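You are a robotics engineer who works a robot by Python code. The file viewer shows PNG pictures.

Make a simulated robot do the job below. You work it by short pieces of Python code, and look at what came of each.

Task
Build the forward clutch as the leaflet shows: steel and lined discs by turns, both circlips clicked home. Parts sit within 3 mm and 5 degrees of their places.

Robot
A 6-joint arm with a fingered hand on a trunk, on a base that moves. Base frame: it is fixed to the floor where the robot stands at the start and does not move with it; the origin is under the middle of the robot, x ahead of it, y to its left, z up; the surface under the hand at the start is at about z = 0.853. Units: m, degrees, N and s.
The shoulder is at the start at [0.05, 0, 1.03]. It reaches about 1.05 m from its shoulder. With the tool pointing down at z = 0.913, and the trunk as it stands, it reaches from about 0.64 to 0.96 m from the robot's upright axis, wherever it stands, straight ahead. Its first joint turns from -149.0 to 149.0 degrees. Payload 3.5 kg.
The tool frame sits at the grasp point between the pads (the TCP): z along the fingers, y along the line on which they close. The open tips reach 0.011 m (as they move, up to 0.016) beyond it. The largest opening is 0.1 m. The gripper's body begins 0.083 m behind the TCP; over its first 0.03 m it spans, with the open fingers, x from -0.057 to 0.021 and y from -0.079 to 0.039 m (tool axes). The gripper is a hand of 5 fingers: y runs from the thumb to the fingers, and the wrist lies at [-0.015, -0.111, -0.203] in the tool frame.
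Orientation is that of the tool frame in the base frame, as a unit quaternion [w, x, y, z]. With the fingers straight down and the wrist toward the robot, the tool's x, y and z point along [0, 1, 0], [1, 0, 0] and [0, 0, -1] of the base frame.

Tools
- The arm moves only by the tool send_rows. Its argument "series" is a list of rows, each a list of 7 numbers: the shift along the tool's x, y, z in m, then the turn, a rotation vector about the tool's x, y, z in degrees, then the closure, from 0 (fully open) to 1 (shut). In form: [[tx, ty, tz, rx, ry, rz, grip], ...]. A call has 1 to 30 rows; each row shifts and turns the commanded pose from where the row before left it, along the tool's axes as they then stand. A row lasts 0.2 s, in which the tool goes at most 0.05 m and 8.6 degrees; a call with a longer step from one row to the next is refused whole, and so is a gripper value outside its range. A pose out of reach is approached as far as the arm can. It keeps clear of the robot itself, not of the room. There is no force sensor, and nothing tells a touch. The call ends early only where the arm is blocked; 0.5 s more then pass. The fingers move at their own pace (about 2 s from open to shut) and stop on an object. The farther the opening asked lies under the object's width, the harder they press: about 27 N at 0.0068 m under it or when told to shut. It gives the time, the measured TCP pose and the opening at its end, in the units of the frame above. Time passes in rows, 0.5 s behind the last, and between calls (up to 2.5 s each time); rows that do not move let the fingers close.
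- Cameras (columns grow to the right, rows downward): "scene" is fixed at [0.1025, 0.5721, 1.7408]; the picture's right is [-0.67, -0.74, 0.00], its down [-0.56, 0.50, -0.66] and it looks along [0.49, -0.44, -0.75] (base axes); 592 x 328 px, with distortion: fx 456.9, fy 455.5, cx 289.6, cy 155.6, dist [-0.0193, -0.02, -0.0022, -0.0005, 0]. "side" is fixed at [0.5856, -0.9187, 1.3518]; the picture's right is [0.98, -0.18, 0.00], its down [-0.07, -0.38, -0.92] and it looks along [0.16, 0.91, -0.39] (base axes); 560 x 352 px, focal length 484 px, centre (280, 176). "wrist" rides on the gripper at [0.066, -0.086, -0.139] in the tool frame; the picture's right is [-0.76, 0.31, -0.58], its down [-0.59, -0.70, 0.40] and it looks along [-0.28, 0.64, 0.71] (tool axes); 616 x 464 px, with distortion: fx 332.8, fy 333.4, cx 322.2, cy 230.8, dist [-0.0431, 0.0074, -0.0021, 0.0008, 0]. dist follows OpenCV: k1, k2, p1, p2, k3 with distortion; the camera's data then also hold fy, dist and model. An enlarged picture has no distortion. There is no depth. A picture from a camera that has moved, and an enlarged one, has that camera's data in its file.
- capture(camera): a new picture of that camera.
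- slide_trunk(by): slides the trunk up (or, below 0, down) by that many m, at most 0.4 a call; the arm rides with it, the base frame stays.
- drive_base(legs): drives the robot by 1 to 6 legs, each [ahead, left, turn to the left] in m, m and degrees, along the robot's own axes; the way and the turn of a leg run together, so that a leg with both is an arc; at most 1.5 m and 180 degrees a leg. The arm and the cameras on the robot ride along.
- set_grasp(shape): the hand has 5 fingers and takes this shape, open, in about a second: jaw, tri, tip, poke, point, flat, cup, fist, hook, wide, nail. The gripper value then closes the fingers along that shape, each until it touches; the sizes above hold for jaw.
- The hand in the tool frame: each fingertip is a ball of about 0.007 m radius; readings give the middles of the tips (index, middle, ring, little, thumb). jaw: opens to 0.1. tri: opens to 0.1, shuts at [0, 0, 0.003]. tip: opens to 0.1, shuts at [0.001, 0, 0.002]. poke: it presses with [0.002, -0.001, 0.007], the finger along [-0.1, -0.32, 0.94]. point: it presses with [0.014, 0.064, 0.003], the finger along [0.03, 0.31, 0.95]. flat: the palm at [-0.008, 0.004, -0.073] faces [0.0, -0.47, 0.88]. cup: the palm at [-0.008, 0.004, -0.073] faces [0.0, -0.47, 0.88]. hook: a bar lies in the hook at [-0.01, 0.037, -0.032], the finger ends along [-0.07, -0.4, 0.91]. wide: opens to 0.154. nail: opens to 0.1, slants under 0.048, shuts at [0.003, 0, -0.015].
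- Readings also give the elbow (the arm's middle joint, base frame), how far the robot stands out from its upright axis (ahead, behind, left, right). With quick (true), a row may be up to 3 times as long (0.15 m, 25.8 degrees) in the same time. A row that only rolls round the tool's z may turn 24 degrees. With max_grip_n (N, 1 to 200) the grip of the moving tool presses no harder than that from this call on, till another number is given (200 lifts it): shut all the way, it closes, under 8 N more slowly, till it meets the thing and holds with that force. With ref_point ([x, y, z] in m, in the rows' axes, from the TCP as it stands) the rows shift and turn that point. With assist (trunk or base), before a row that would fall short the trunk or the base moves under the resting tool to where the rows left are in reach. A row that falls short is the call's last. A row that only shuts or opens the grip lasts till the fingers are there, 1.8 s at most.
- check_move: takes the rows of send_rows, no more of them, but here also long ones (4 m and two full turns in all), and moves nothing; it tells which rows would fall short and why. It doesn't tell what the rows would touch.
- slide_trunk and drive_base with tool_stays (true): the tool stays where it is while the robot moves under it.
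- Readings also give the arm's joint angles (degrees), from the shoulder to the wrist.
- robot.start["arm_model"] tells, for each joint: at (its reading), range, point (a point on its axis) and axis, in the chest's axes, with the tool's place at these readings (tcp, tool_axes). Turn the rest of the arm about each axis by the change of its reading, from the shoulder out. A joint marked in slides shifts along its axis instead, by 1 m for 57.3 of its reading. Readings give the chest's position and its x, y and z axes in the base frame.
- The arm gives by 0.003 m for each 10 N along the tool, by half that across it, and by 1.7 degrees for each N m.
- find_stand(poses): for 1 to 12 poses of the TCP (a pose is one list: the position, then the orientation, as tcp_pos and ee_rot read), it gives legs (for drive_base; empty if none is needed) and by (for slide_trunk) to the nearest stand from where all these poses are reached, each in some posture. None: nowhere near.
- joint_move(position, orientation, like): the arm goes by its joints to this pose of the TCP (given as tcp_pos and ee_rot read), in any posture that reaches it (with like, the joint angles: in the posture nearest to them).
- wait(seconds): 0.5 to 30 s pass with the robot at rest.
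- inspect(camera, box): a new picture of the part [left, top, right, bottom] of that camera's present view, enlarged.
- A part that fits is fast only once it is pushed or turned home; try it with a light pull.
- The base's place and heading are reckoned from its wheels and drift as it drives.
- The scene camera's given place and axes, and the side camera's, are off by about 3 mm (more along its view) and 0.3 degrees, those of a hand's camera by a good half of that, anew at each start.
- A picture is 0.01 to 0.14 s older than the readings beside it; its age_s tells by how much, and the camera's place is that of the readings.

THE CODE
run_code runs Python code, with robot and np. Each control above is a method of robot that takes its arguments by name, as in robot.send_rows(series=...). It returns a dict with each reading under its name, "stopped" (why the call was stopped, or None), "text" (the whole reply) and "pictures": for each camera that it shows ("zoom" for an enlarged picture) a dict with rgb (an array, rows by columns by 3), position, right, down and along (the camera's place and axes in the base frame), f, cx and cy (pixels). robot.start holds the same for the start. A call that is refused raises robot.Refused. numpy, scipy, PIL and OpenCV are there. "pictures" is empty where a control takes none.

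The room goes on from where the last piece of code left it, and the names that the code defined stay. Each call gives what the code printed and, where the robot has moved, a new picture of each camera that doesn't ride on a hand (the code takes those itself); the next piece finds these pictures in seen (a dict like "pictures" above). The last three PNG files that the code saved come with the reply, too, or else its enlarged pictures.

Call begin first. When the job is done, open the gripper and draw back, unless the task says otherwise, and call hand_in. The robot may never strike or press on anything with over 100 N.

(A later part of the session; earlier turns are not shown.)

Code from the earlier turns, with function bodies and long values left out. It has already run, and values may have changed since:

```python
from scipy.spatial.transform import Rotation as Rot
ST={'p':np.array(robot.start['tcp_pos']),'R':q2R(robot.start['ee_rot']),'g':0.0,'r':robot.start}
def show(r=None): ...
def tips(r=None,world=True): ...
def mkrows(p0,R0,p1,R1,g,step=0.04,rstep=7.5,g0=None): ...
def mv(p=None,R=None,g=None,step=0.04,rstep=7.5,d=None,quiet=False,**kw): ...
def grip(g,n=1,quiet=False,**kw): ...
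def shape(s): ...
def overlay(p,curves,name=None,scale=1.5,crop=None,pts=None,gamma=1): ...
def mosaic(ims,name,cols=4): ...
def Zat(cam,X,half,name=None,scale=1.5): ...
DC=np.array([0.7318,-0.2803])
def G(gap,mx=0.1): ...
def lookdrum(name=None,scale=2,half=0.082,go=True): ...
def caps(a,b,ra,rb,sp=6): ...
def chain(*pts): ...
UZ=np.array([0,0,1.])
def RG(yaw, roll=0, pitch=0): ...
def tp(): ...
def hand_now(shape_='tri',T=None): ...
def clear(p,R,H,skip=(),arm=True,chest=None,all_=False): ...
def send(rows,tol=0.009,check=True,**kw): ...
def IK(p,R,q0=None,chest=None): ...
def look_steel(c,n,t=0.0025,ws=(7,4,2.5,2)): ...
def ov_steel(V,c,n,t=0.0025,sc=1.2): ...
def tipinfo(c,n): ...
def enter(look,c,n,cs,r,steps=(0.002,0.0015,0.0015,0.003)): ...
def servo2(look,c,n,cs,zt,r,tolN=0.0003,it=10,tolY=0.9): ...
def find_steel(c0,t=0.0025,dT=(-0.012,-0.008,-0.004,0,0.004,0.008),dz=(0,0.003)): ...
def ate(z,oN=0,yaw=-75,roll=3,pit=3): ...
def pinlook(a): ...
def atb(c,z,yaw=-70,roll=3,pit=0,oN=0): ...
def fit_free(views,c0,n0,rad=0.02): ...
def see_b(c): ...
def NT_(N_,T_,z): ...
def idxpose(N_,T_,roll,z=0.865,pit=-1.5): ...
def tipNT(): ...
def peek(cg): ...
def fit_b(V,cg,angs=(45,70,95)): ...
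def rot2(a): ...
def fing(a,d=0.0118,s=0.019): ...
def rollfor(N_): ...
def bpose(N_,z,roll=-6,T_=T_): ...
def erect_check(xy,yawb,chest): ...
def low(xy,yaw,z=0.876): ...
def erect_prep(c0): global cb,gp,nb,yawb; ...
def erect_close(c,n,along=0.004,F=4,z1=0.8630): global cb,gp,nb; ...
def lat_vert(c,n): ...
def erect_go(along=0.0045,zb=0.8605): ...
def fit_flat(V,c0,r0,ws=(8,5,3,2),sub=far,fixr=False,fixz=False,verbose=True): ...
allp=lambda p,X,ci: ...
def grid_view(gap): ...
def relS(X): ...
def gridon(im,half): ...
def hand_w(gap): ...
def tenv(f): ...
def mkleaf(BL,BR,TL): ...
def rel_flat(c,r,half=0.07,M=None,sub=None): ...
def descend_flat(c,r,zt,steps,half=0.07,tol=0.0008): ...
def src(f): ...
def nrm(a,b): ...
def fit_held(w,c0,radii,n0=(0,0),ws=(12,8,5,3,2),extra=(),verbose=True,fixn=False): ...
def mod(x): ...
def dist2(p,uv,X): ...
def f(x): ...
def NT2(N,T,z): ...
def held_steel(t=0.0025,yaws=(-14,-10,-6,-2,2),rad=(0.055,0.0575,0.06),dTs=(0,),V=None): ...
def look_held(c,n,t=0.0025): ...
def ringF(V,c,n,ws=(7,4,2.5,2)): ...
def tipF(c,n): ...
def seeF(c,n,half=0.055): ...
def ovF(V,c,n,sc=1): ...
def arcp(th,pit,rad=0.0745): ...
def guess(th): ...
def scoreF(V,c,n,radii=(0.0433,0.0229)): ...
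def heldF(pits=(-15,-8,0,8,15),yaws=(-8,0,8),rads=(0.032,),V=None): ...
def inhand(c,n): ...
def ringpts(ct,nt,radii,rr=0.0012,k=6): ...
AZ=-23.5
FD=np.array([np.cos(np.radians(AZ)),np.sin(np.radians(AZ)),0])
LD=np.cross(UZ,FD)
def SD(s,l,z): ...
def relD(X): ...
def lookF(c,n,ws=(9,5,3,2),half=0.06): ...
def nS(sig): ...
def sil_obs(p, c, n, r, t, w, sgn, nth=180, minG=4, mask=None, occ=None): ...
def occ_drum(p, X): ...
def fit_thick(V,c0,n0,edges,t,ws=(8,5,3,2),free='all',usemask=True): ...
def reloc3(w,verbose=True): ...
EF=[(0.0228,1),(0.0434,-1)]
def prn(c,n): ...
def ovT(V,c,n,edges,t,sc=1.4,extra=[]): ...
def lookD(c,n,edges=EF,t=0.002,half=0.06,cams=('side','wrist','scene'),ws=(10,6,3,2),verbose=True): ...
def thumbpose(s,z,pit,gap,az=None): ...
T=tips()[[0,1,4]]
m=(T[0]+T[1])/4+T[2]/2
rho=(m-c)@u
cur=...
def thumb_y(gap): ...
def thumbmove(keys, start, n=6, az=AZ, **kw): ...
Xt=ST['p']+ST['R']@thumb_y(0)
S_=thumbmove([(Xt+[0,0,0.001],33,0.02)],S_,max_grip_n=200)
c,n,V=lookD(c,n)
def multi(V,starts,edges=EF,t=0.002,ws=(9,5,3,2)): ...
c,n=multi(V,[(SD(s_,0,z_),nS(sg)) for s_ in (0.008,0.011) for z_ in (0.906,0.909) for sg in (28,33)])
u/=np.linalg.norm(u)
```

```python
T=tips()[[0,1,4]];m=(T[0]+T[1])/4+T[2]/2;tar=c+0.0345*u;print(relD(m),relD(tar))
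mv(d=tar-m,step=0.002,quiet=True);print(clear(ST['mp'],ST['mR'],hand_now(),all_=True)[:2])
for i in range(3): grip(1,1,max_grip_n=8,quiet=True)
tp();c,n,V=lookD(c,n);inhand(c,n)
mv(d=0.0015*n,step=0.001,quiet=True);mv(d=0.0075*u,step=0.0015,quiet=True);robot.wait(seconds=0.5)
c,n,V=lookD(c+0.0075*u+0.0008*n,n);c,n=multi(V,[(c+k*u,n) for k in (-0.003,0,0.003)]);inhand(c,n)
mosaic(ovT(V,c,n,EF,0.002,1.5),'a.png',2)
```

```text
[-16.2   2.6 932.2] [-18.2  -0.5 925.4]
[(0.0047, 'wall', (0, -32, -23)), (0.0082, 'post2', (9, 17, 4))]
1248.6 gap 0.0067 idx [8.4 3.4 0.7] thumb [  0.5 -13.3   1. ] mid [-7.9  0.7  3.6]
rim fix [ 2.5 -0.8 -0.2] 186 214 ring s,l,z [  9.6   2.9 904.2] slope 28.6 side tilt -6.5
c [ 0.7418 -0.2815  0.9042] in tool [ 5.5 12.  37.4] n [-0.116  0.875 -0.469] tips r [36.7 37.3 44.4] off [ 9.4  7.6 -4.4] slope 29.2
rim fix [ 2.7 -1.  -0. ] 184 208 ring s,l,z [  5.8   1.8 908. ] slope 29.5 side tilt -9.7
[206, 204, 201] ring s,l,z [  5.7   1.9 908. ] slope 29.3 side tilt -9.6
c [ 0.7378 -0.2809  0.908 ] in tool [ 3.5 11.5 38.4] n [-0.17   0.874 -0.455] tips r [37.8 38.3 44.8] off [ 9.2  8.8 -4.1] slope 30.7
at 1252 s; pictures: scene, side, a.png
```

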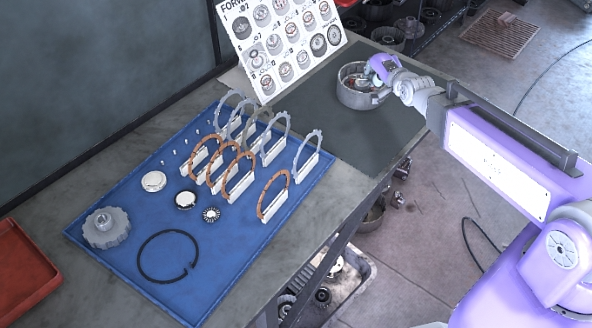

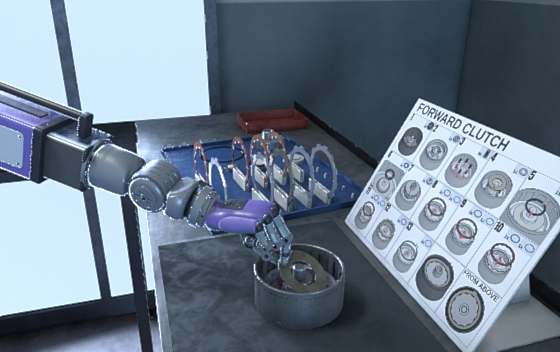

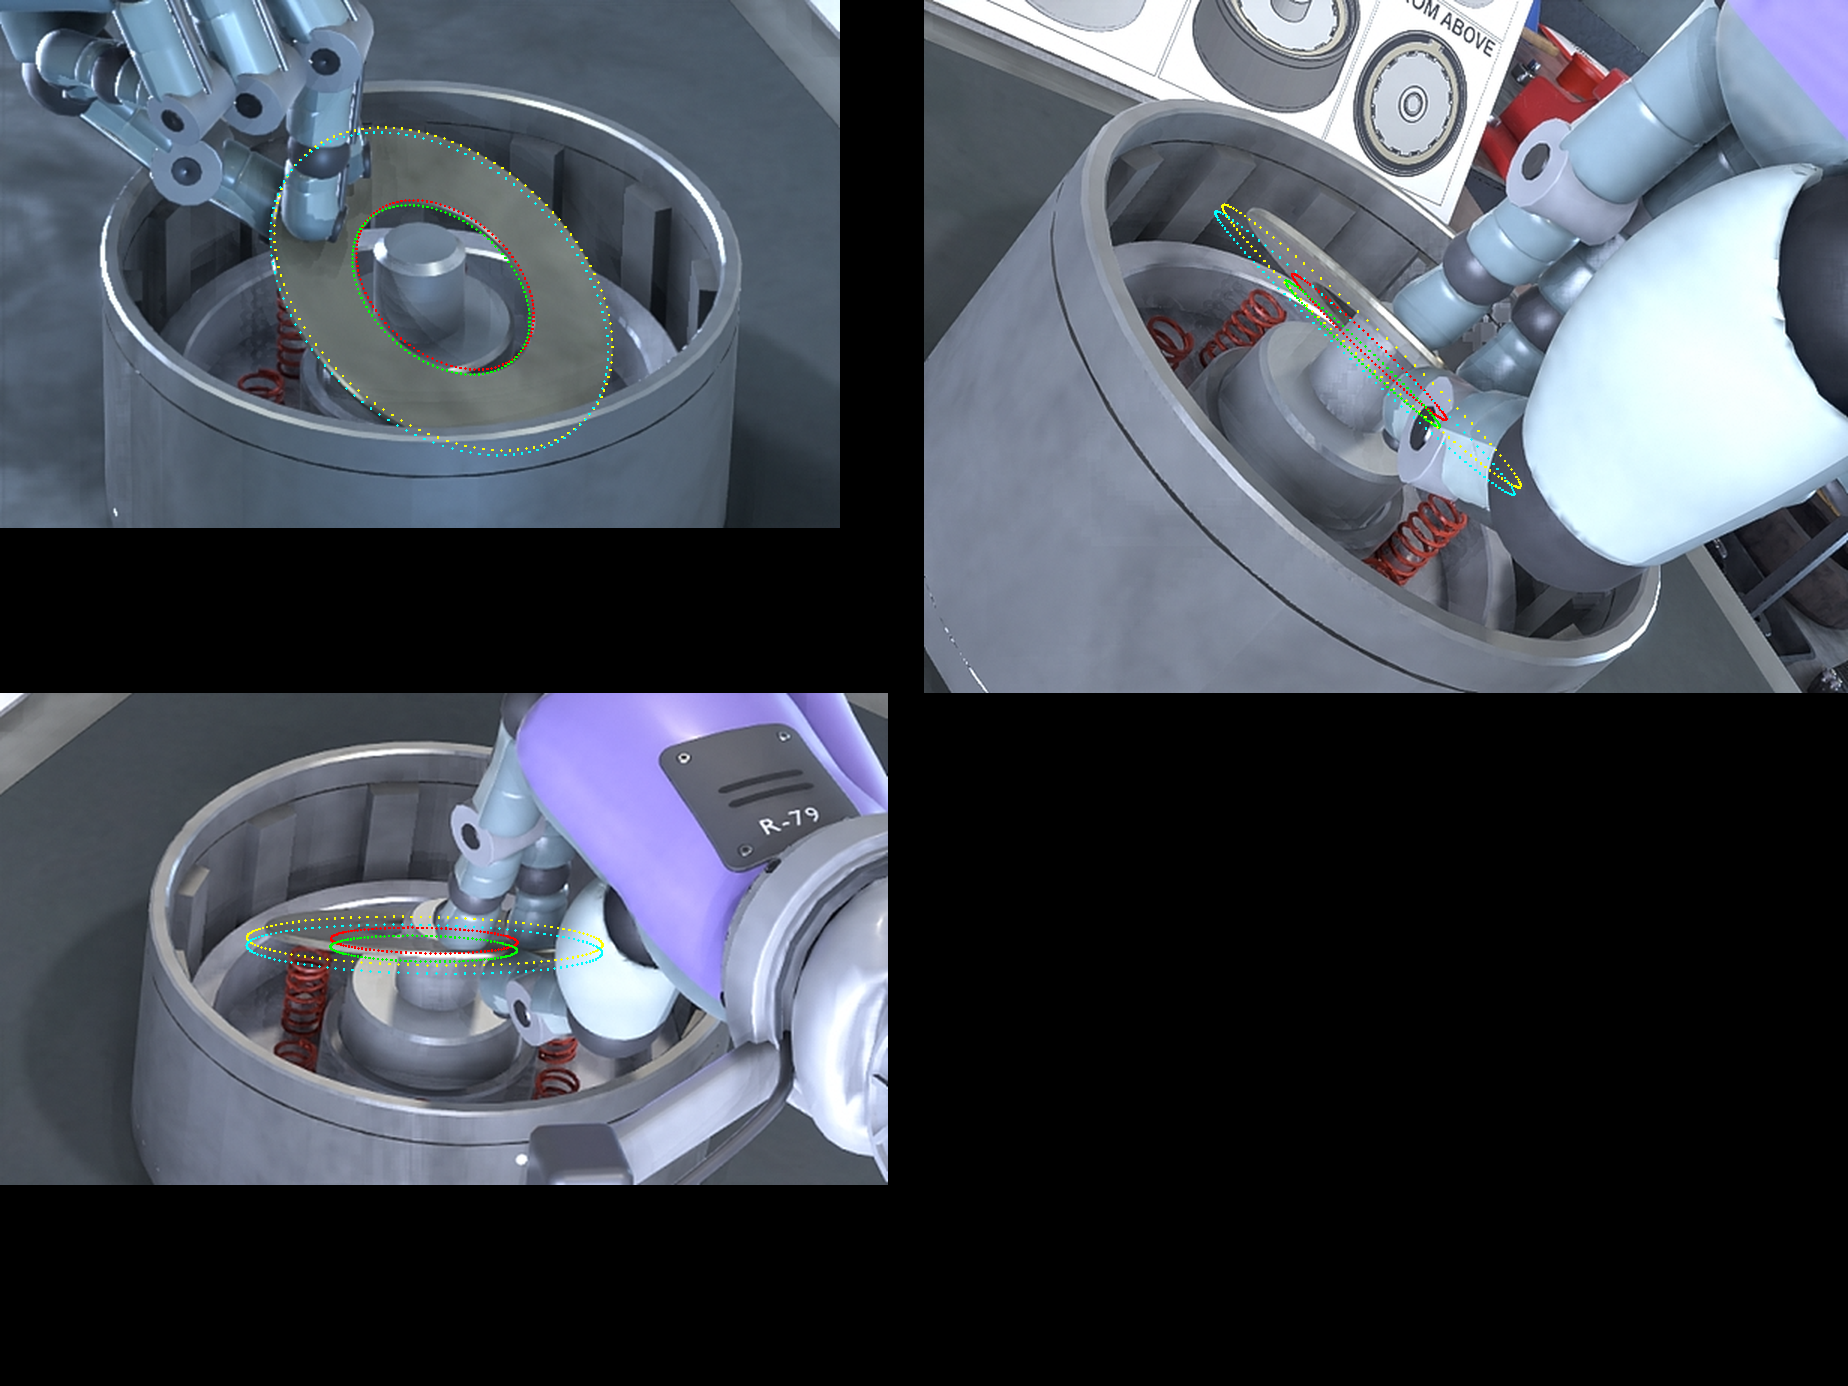

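```python
tt=tips(world=False)[4];Xt=ST['p']+ST['R']@tt;print(relD(Xt),relD(tips()[[0,1,4]]))
R1=RG(AZ,0,22);p1=Xt-0.003*FD-0.007*UZ-R1@tt
print(clear(p1+(ST['mp']-ST['p']),R1,hand_now(),all_=True))
R2=RG(AZ,0,28);p2=Xt-0.0015*FD-0.003*UZ-R2@tt
mv(p2,R2,step=0.002,rstep=2,quiet=True);mv(p1,R1,step=0.002,rstep=2);robot.wait(seconds=0.5);tp()
V=[Zat('side',np.r_[DC,0.91],0.06),Zat('wrist',np.r_[DC,0.91],0.072),Zat('scene',np.r_[DC,0.91],0.06)];reloc3(V[1])
c,n=multi(V,[(SD(s_,0,z_),nS(sg)+tl*LD) for s_ in (0.003,0.007) for z_,sg in ((0.905,24),(0.900,14)) for tl in (-0.12,0)])
mosaic(ovT(V,c,n,EF,0.002,1.5),'a.png',2)
```

```text
[-35.7  -0.7 923.2] [[-21.7   6.7 935.2]
 [-23.  -10.1 932.1]
 [-35.5  -1.2 925.8]]
[(0.0073, 'post2', (8, 3, 1)), (0.0082, 'wall', (0, -24, -17)), (0.0148, 'ribs', (0, -21, -11)), (0.0166, 'post', (-8, 1, 3))]
t 1253.7 tcp [ 0.7066 -0.2716  0.9257] err mm [-0.2 -0.9  3.6] rot err [-0.4 -0.2  0.3] gap 0.0 J [23.9, 77.3, 0.0, 3.7, 1.4, -17.9, -1.9] stopped None
1253.7 gap 0.0 idx [8.2 1.6 0.9] thumb [  0.  -15.3   2.7] mid [-8.5  0.9  2.6]
rim fix [ 1.6 -1.3 -0.1] 163 [246, 245, 236, 164] ring s,l,z [  5.9  -4.4 905.7] slope 23.8 side tilt -4.5
at 1254 s; pictures: scene, side, a.png
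```

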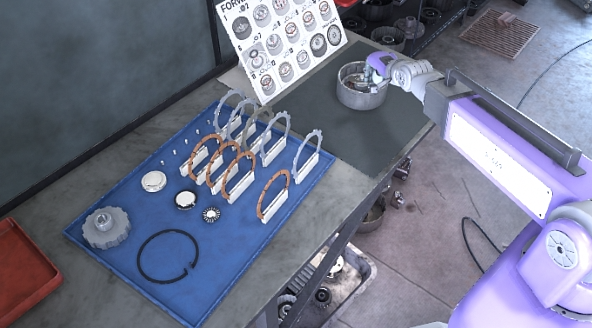

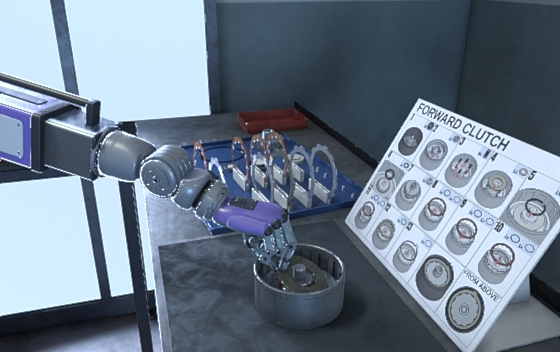

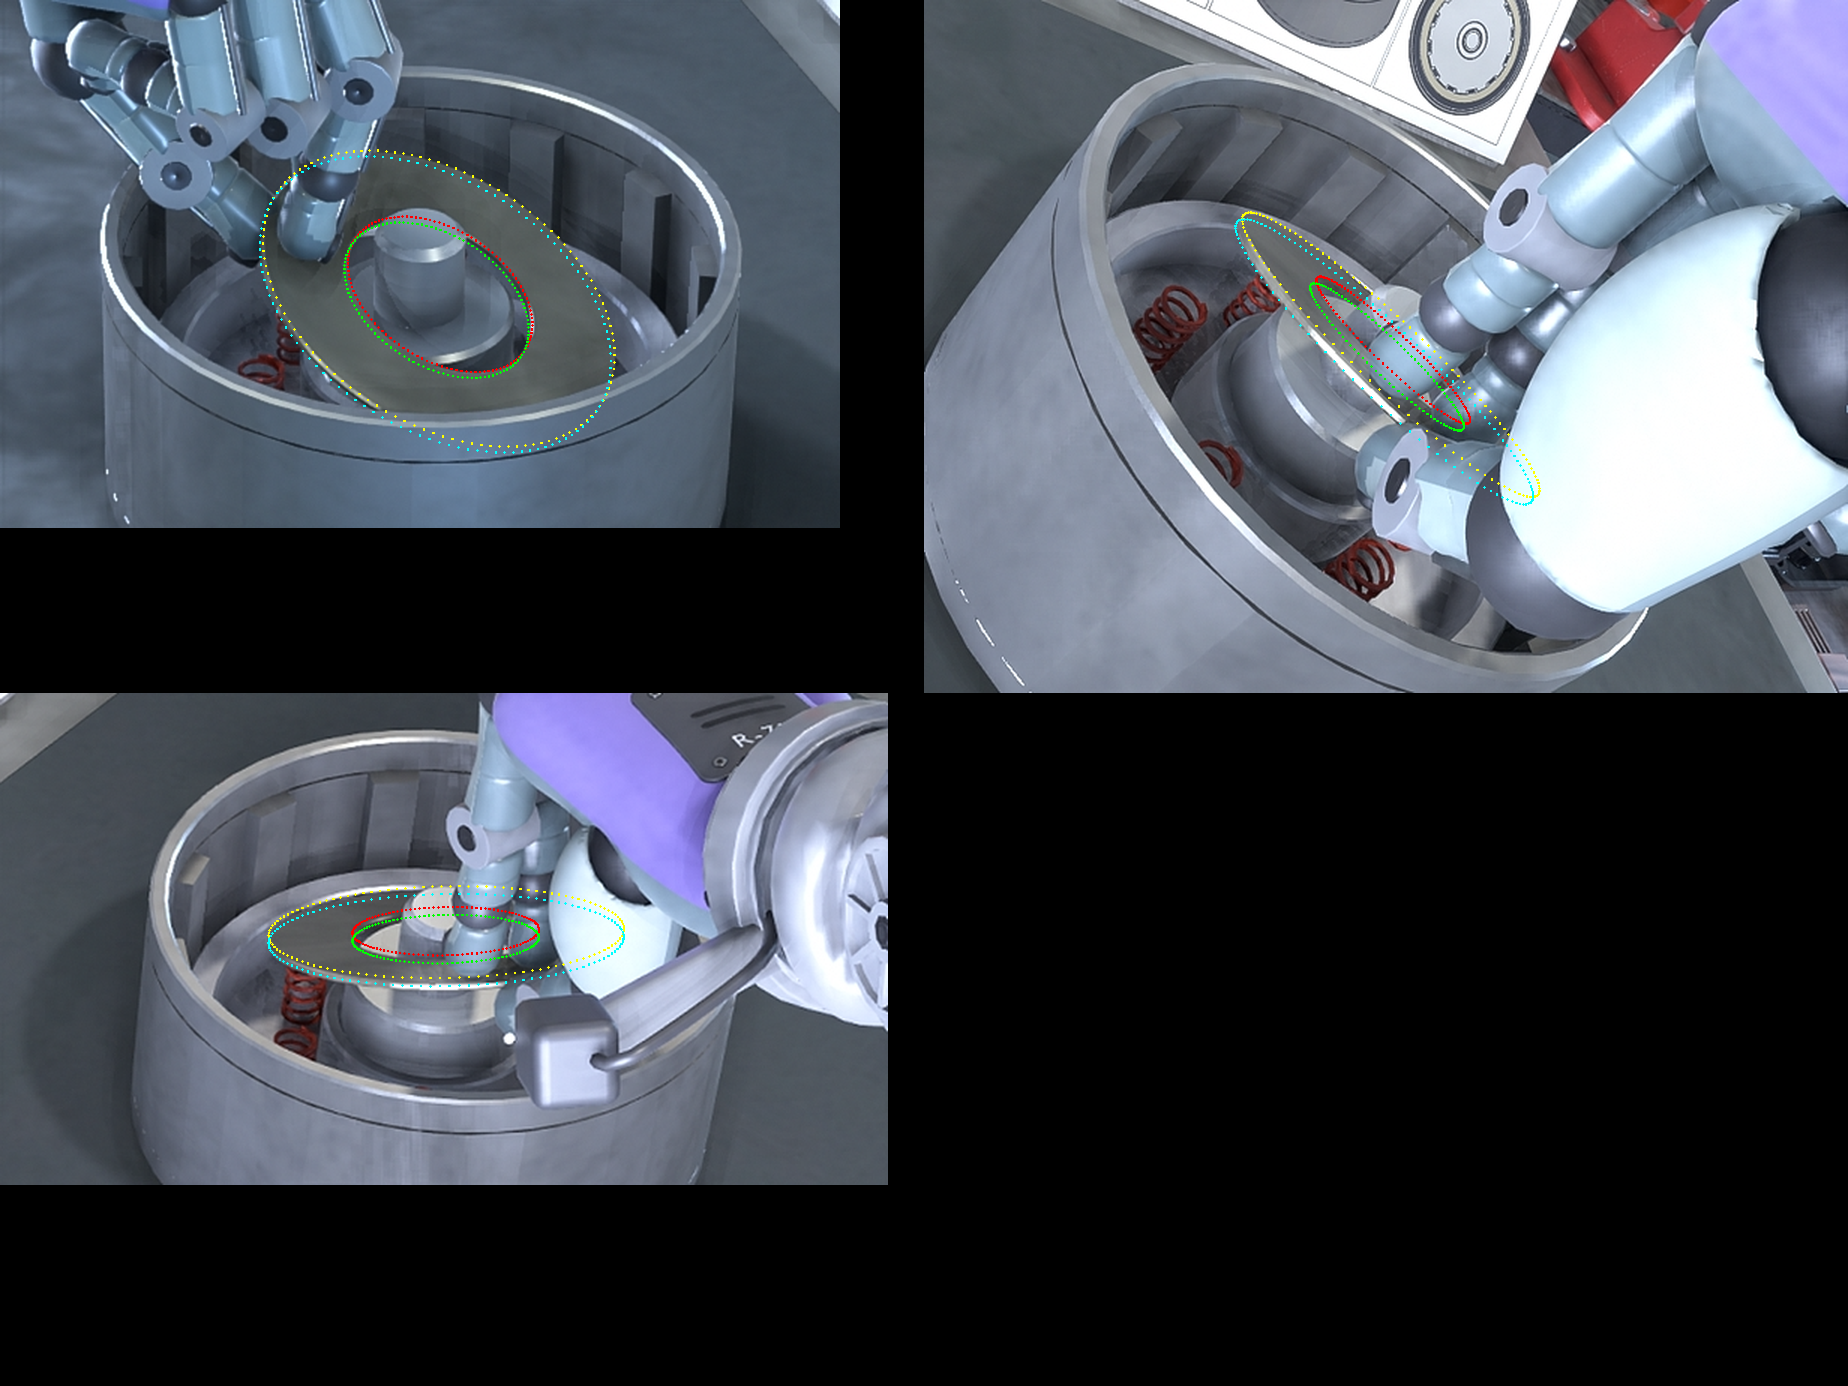

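```python
tt=tips(world=False)[4];Xt=ST['p']+ST['R']@tt
R1=RG(AZ,0,17);p1=Xt-0.004*FD-0.0035*UZ+0.0025*LD-R1@tt
print(clear(p1+(ST['mp']-ST['p']),R1,hand_now(),all_=True))
mv(p1,R1,step=0.0015,rstep=1.5);robot.wait(seconds=0.5);tp()
def VD(): 
    V=[Zat('side',np.r_[DC,0.905],0.06),Zat('wrist',np.r_[DC,0.905],0.072),Zat('scene',np.r_[DC,0.905],0.06)];reloc3(V[1]);return V
V=VD();c,n=multi(V,[(SD(s_,l_,z_),nS(sg)) for s_ in (0.002,0.005) for z_,sg in ((0.903,20),(0.898,12)) for l_ in (-0.004,0)]);print(relD(tips()[[0,1,4]]))
mosaic(ovT(V,c,n,EF,0.002,1.5),'a.png',2)
```

```text
[(0.0039, 'wall', (0, -26, -17)), (0.0098, 'ribs', (0, -23, -10)), (0.0102, 'post2', (-9, 6, -3)), (0.0137, 'post', (-9, 1, 3))]
t 1255.7 tcp [ 0.7049 -0.2683  0.9188] err mm [ 0.1 -1.2  1.4] rot err [-0.  -0.3  0.2] gap 0.0 J [23.7, 78.4, 0.0, 4.1, 1.1, -24.1, -1.2] stopped None
1255.7 gap 0.0 idx [8.  3.2 1. ] thumb [-0.4 -7.2  1.6] mid [-8.6 -0.2  2.8]
rim fix [ 1.3 -1.3  0. ] 172 [126, 125, 123, 105] ring s,l,z [  0.2  -1.6 901.8] slope 7.3 side tilt -1.2
[[-26.1   8.3 918.8]
 [-28.8  -8.3 916.1]
 [-35.9  -0.1 915.1]]
at 1256 s; pictures: scene, side, a.png
```

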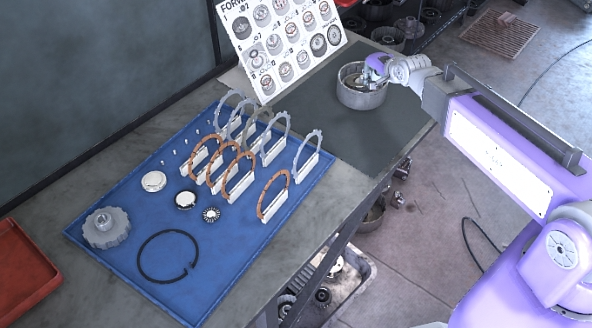

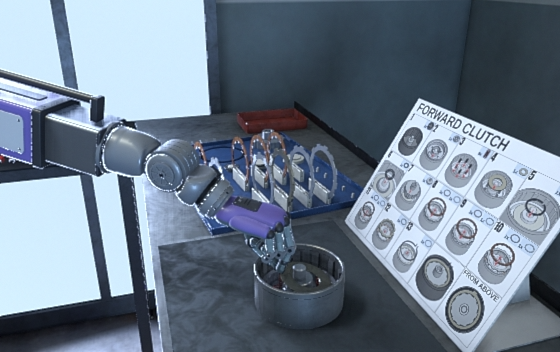

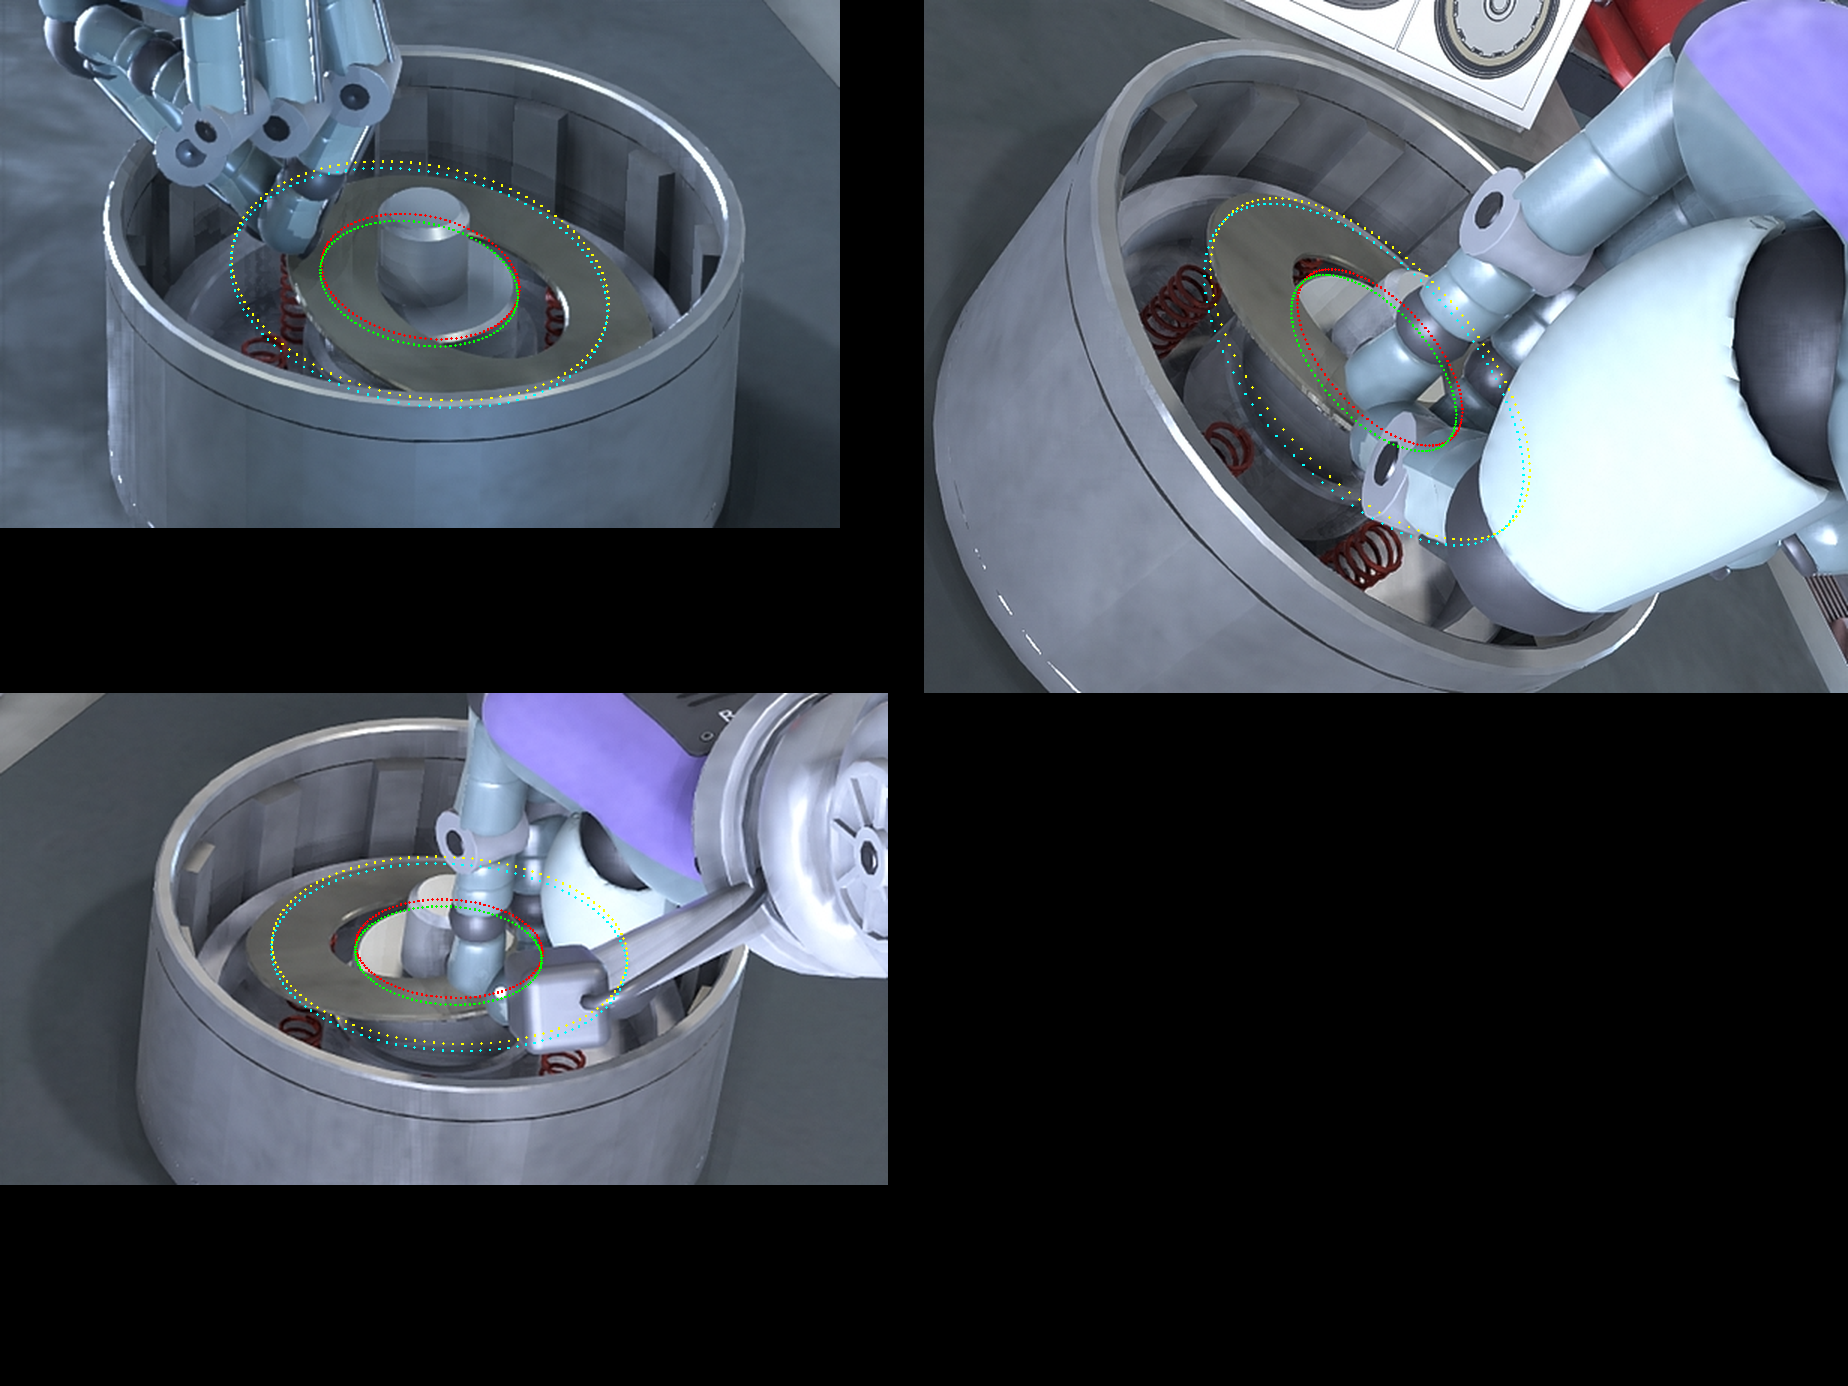

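```python
mv(d=[0,0,0.04],step=0.008,quiet=True)
mv(SD(-0.02,0,0.985),RG(AZ,0,0),quiet=True);grip(G(0.02),1,max_grip_n=200,quiet=True)
w=lookdrum();robot.wait(seconds=0.5)
V=VD();c,n=multi(V,[(SD(s_,l_,0.8965),nS(14)) for s_ in (0.009,0.012) for l_ in (-0.004,0,0.003)])
mosaic(ovT(V,c,n,EF,0.002,1.5),'a.png',2)
```

```text
reloc shift mm [-0.4638  0.0574 -0.0318]
rim fix [-0.   0.2 -0.8] 250 [459, 458, 458, 458] ring s,l,z [ 11.3   0.6 897.8] slope 15.0 side tilt 1.3
at 1262 s; pictures: scene, side, a.png
```

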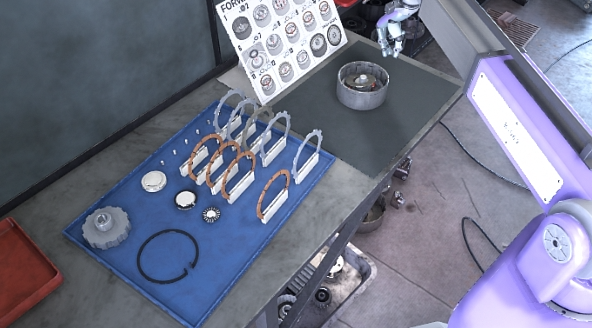

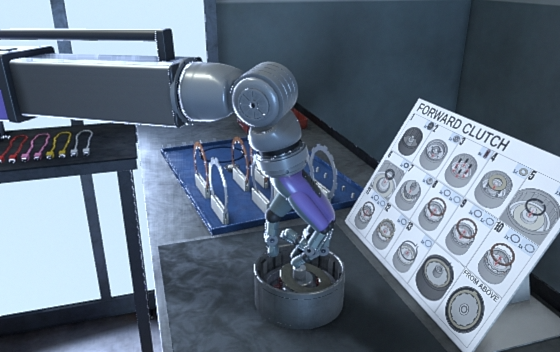

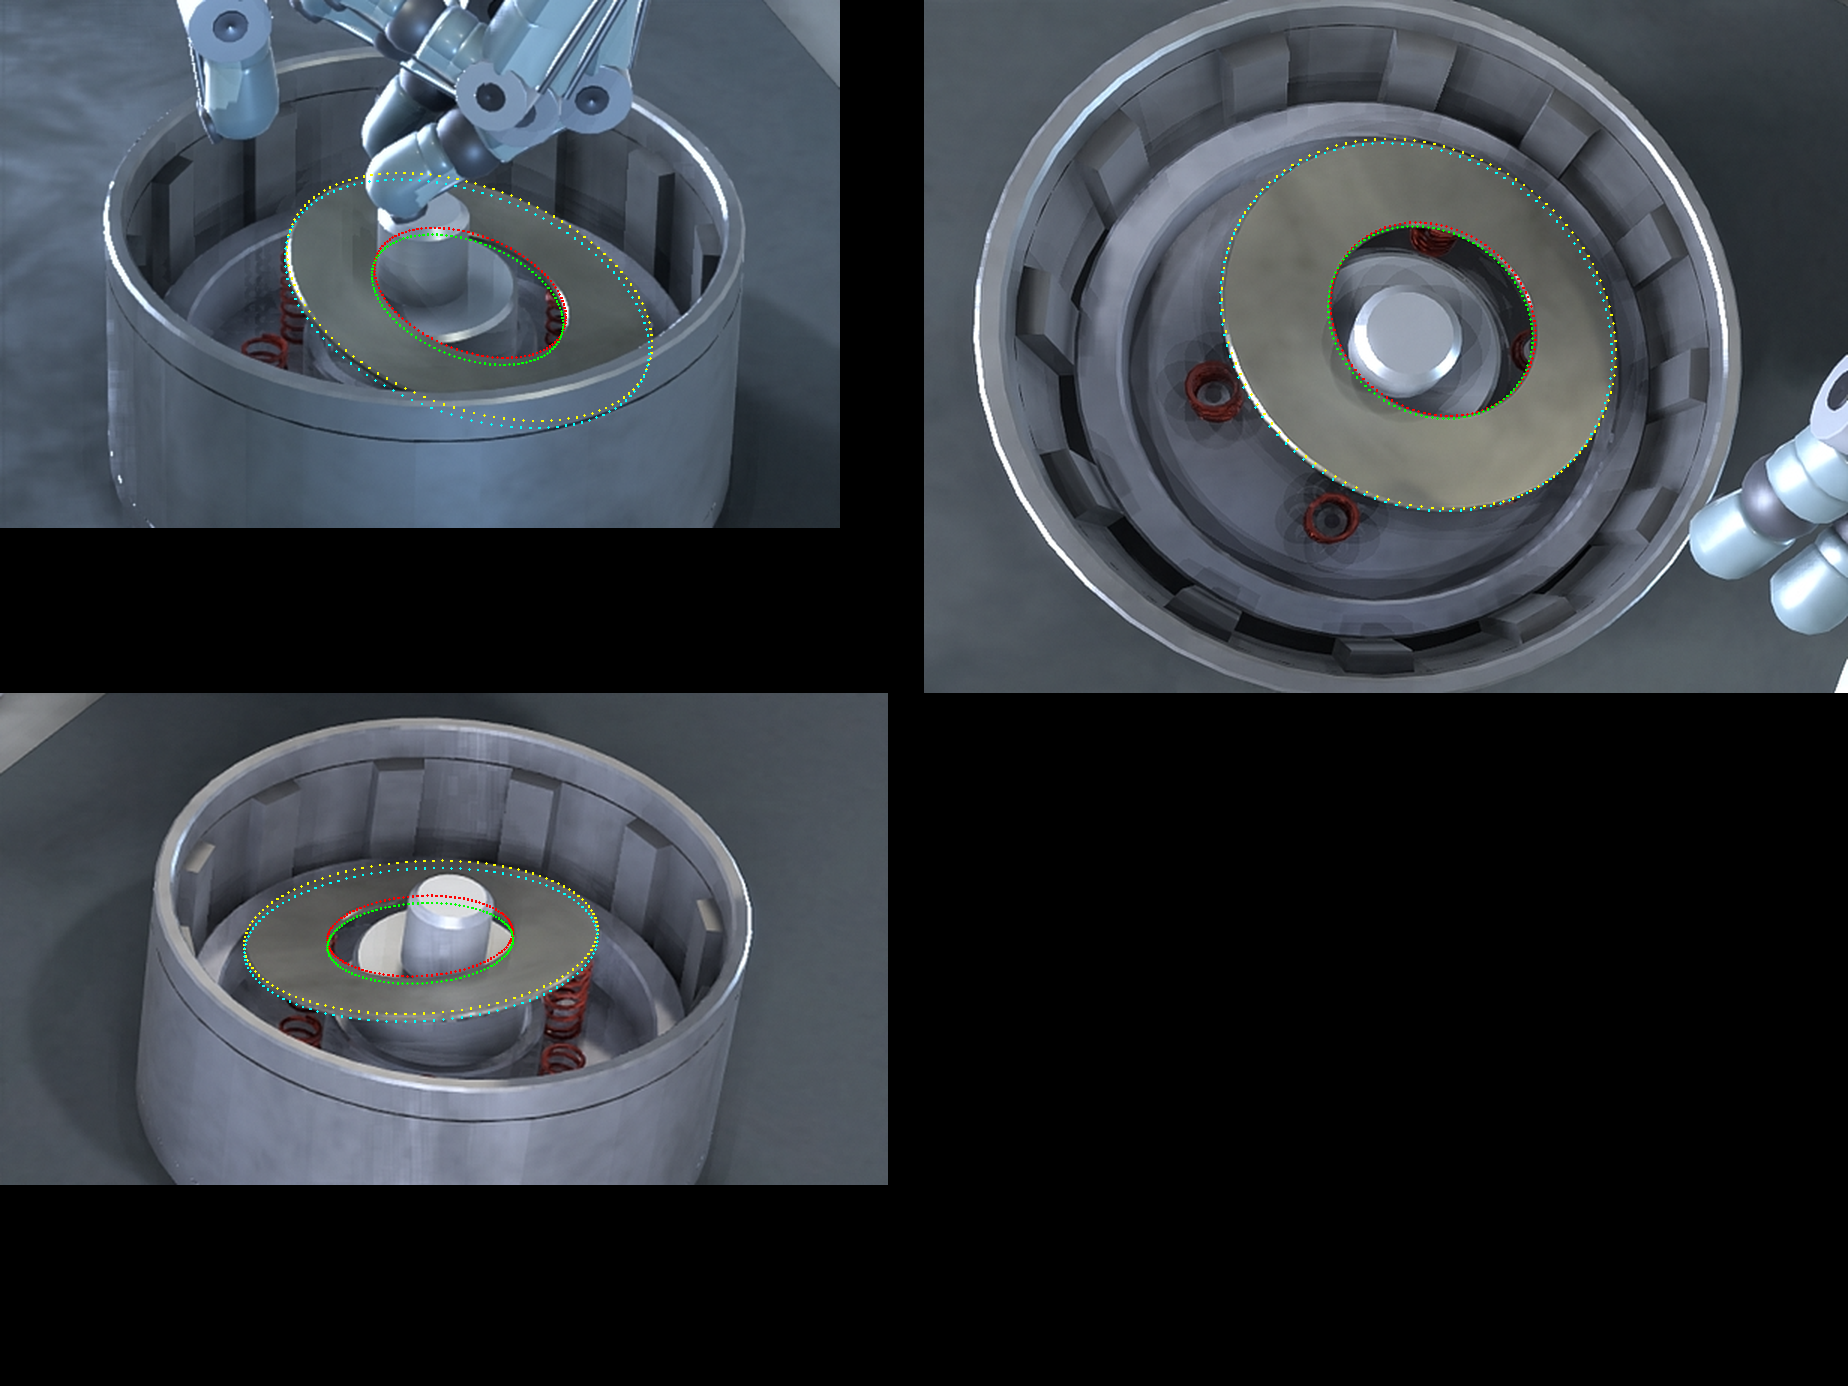

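```python
cRet,nRet=c.copy(),n.copy()
mv(SD(-0.02,-0.05,1.03),RG(-10,-20,0),quiet=True)
shape('poke');print(ST['r']['fingertips'],ST['r']['finger_gap']);robot.wait(seconds=0.5)
a=Zat('side',ST['mp']+[0,0,0.03],0.055);b=Zat('wrist',ST['mp']+[0,0,0.02],0.05);s_=Zat('scene',ST['mp']+[0,0,0.03],0.055)
g=[np.array([x_,y_,z_])/1000 for x_ in (0,) for y_ in (-40,-20,0,20,40) for z_ in (0,-20,-40,-60)]
mosaic([overlay(a,[],scale=1.6,pts=np.array(g)@ST['mR'].T+ST['mp']),overlay(b,[],scale=1.3,pts=tips()),overlay(s_,[],scale=1.5,pts=tips())],'a.png',2)
grip(1,1,max_grip_n=200);print(ST['r']['fingertips'])
```

```text
[[0.0017, 0.0056, 0.0017], [-0.0092, -0.0104, -0.0281], [-0.0237, -0.0143, -0.0363], [-0.0364, -0.0122, -0.0403], [0.0129, 0.0012, -0.0351]] 0.0
gap 0.0 tips [0.0032, 0.001, -0.0003] [-0.009, -0.012, -0.0325] [0.0061, -0.0026, -0.0382]
[[0.0032, 0.001, -0.0003], [-0.009, -0.012, -0.0325], [-0.0236, -0.0166, -0.0414], [-0.0356, -0.0159, -0.0472], [0.0061, -0.0026, -0.0382]]
at 1266 s; pictures: scene, side, a.png
```

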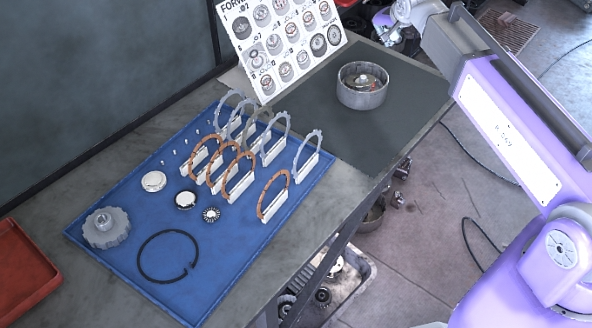

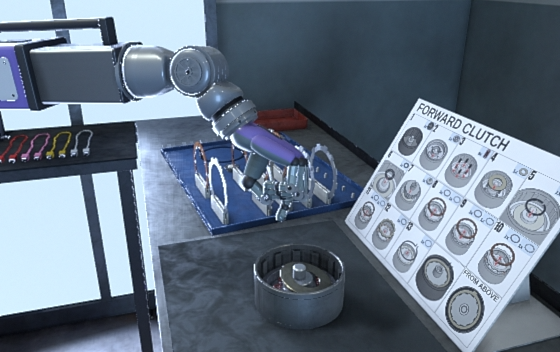

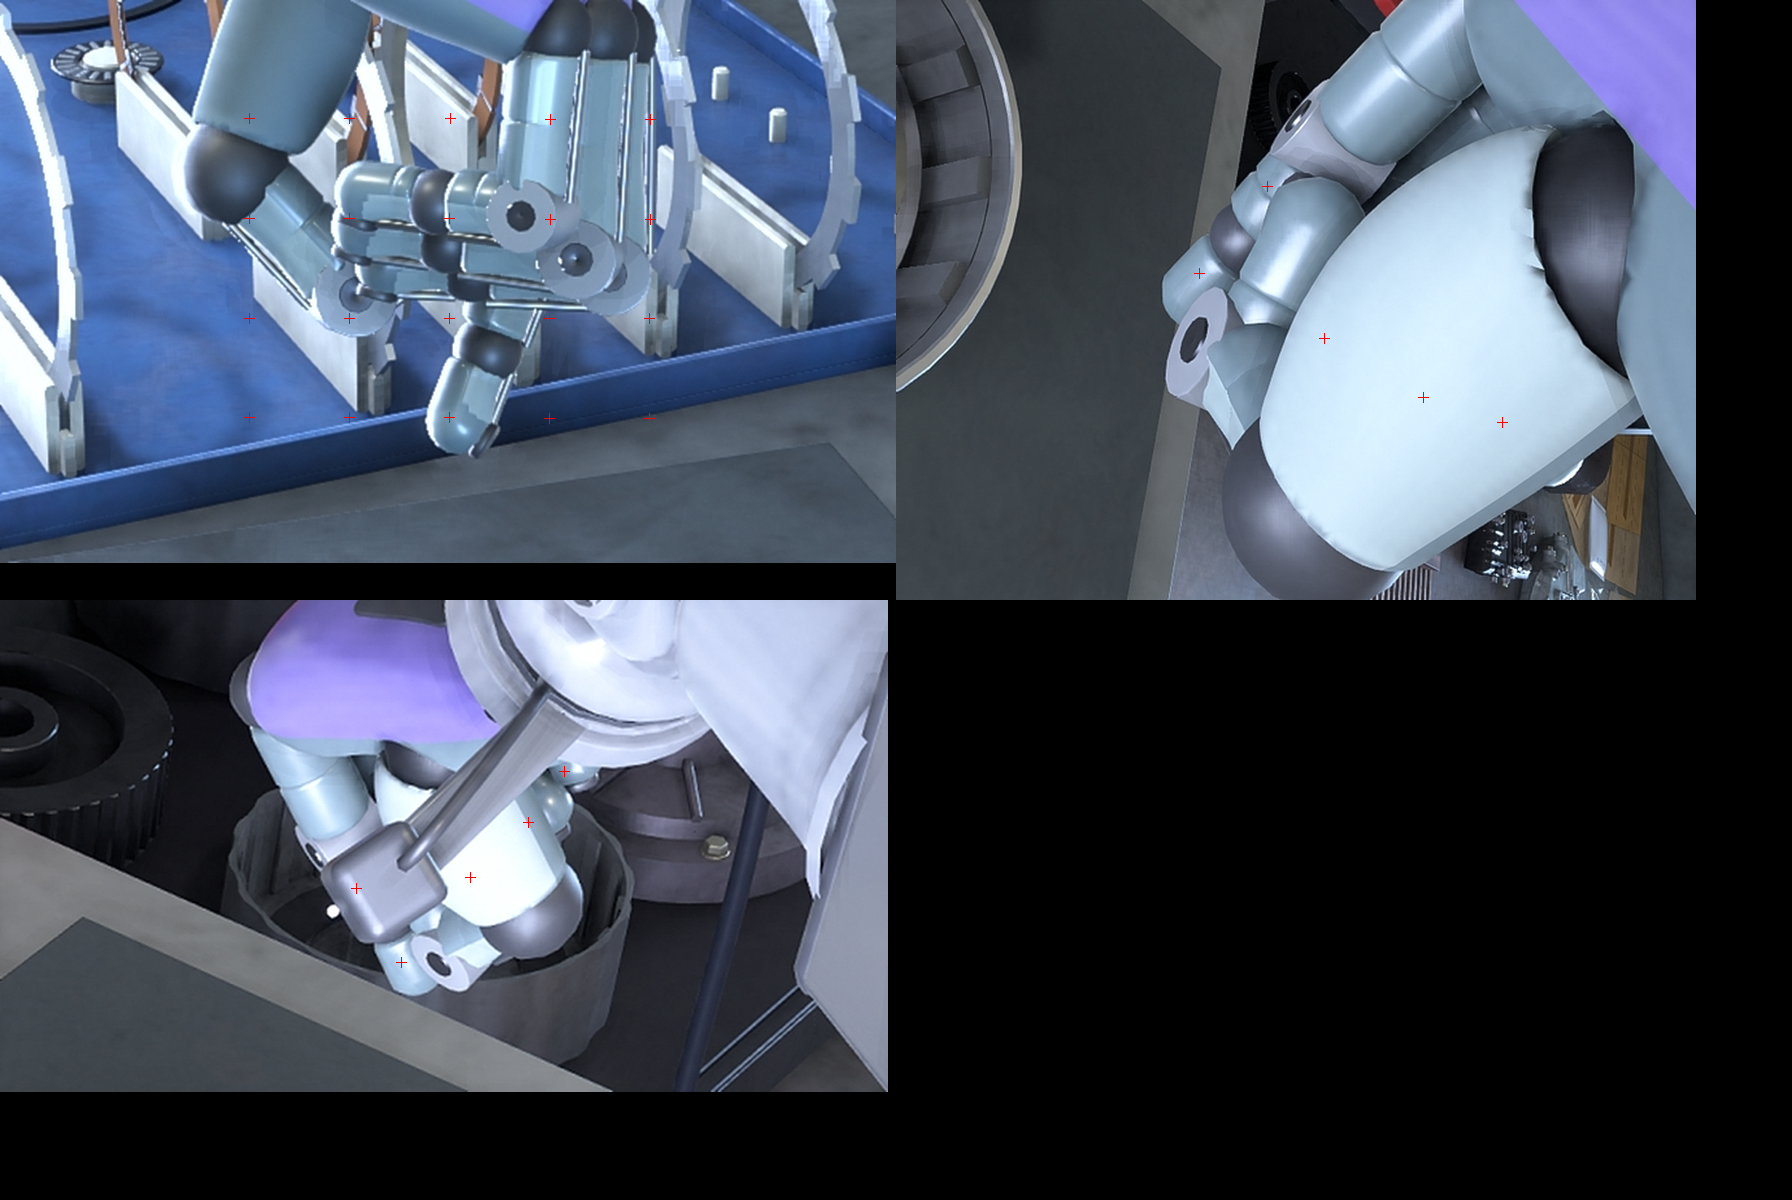

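```python
shape('point');print(ST['r']['fingertips']);grip(1,1,max_grip_n=200);print(ST['r']['fingertips']);robot.wait(seconds=0.5)
TPt=np.mean([tips(world=False)[0]],0)
a=Zat('side',ST['mp']+ST['mR']@[0,0.02,-0.03],0.06)
g=[np.array([x_,y_,z_])/1000 for x_ in (10,) for y_ in (-20,0,20,40,60) for z_ in (0,-20,-40,-60)]
overlay(a,[],'a.png',scale=2,pts=np.array(g)@ST['mR'].T+ST['mp'])
```

```text
[[0.015, 0.0671, -0.0053], [-0.0099, -0.0178, -0.0381], [-0.0233, -0.0207, -0.0438], [-0.0347, -0.0184, -0.0462], [0.018, 0.0325, -0.0255]]
gap 0.0 tips [0.0135, 0.0631, -0.0038] [-0.0095, -0.0192, -0.0449] [0.018, 0.03, -0.0242]
[[0.0135, 0.0631, -0.0038], [-0.0095, -0.0192, -0.0449], [-0.0233, -0.0221, -0.0505], [-0.0337, -0.0183, -0.0538], [0.018, 0.03, -0.0242]]
at 1269 s; pictures: scene, side, a.png
```

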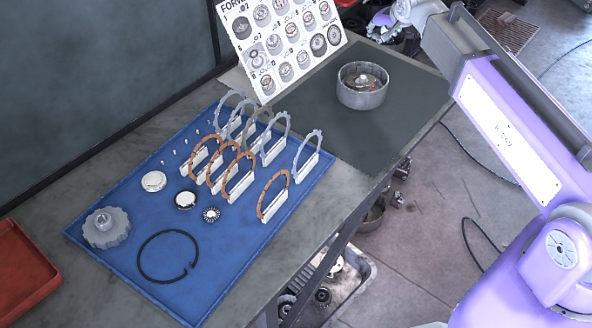

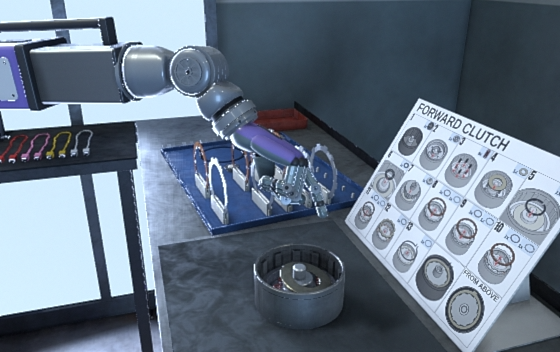

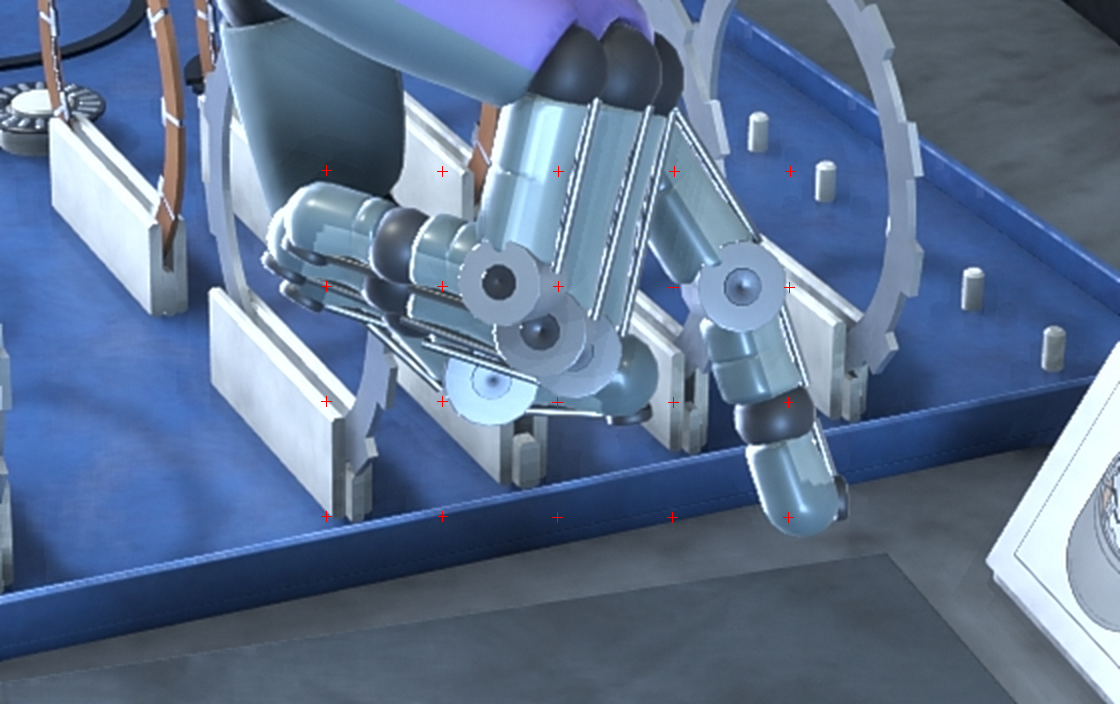

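```python
def hand_point():
    S=[]
    for x0_,x1_,y0 in ((-49,-34,18),(-32,-24,25),(-11,-12,30),(10,2,28)):
        S.append(caps((x0_,y0,-84),(x1_,-30,-110),10.5,14,9));S.append(caps((x1_,-30,-110),((x1_-15)/2,-52,-120),14,18,9))
    S.append(np.array([[-15,-64,-142,36],[-15,-85,-168,34],[-15,-111,-203,46],[66,-88,-146,18]]));S.append(caps((15,-70,-135),(55,-85,-142),8,8))
    S.append(chain((13.5,63,-3.8,7.2),(12.5,57.5,-17.5,7.3),(11,52,-40,8.8),(10,28,-80,9)))
    S.append(chain((18,30,-24,7.5),(16,8.5,-24,9),(10,-20,-45,12),(3,-28,-85,15)))
    S.append(chain((-9.5,-19,-45,8),(-10,-6,-38,8),(-11,22,-33,9),(-11,30,-80,9)));S.append(chain((-23,-22,-50,8),(-30,17,-37,9),(-32,25,-80,8.5)));S.append(chain((-34,-18,-54,7),(-47,11,-48,8.5),(-49,18,-80,8)))
    return np.vstack(S)/1000
HP=hand_point();TPt=np.array([0.0138,0.0632,-0.0038])
for yw in (0,-25,25,-45,45):
    for pit in (-10,-17,-24):
        R=RG(AZ+yw,0,pit);o=[]
        for X in (SD(0.043,0,0.897),SD(0.031,0,0.899)):
            p=X-R@TPt;o.append((IK(p,R)[1],clear(p,R,HP[HP[:,2]<-0.012])[:2]))
        print(yw,pit,o)
```

```text
0 -10 [(True, (-0.0041, 'post2')), (True, (-0.0028, 'post2'))]
0 -17 [(True, (0.0001, 'post2')), (True, (0.0005, 'post2'))]
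0 -24 [(True, (0.0046, 'post2')), (True, (0.0035, 'post2'))]
-25 -10 [(True, (0.0036, 'post2')), (True, (0.0008, 'post2'))]
-25 -17 [(True, (0.0062, 'post2')), (True, (0.0031, 'post2'))]
-25 -24 [(True, (0.0099, 'post2')), (True, (0.006, 'post2'))]
25 -10 [(True, (-0.0021, 'post2')), (True, (-0.0028, 'post2'))]
25 -17 [(True, (0.0018, 'post2')), (True, (0.0005, 'post2'))]
25 -24 [(True, (0.006, 'post2')), (True, (0.0035, 'post2'))]
-45 -10 [(True, (0.0039, 'post2')), (True, (0.0063, 'post2'))]
-45 -17 [(True, (0.008, 'post2')), (True, (0.0089, 'post'))]
-45 -24 [(True, (0.0114, 'post2')), (True, (0.0096, 'post'))]
45 -10 [(True, (0.0085, 'post2')), (True, (0.0023, 'post2'))]
45 -17 [(True, (0.0097, 'post2')), (True, (0.0036, 'post2'))]
45 -24 [(True, (0.0117, 'post2')), (True, (0.0056, 'post2'))]
at 1269 s; pictures: none, as the robot has not moved
```

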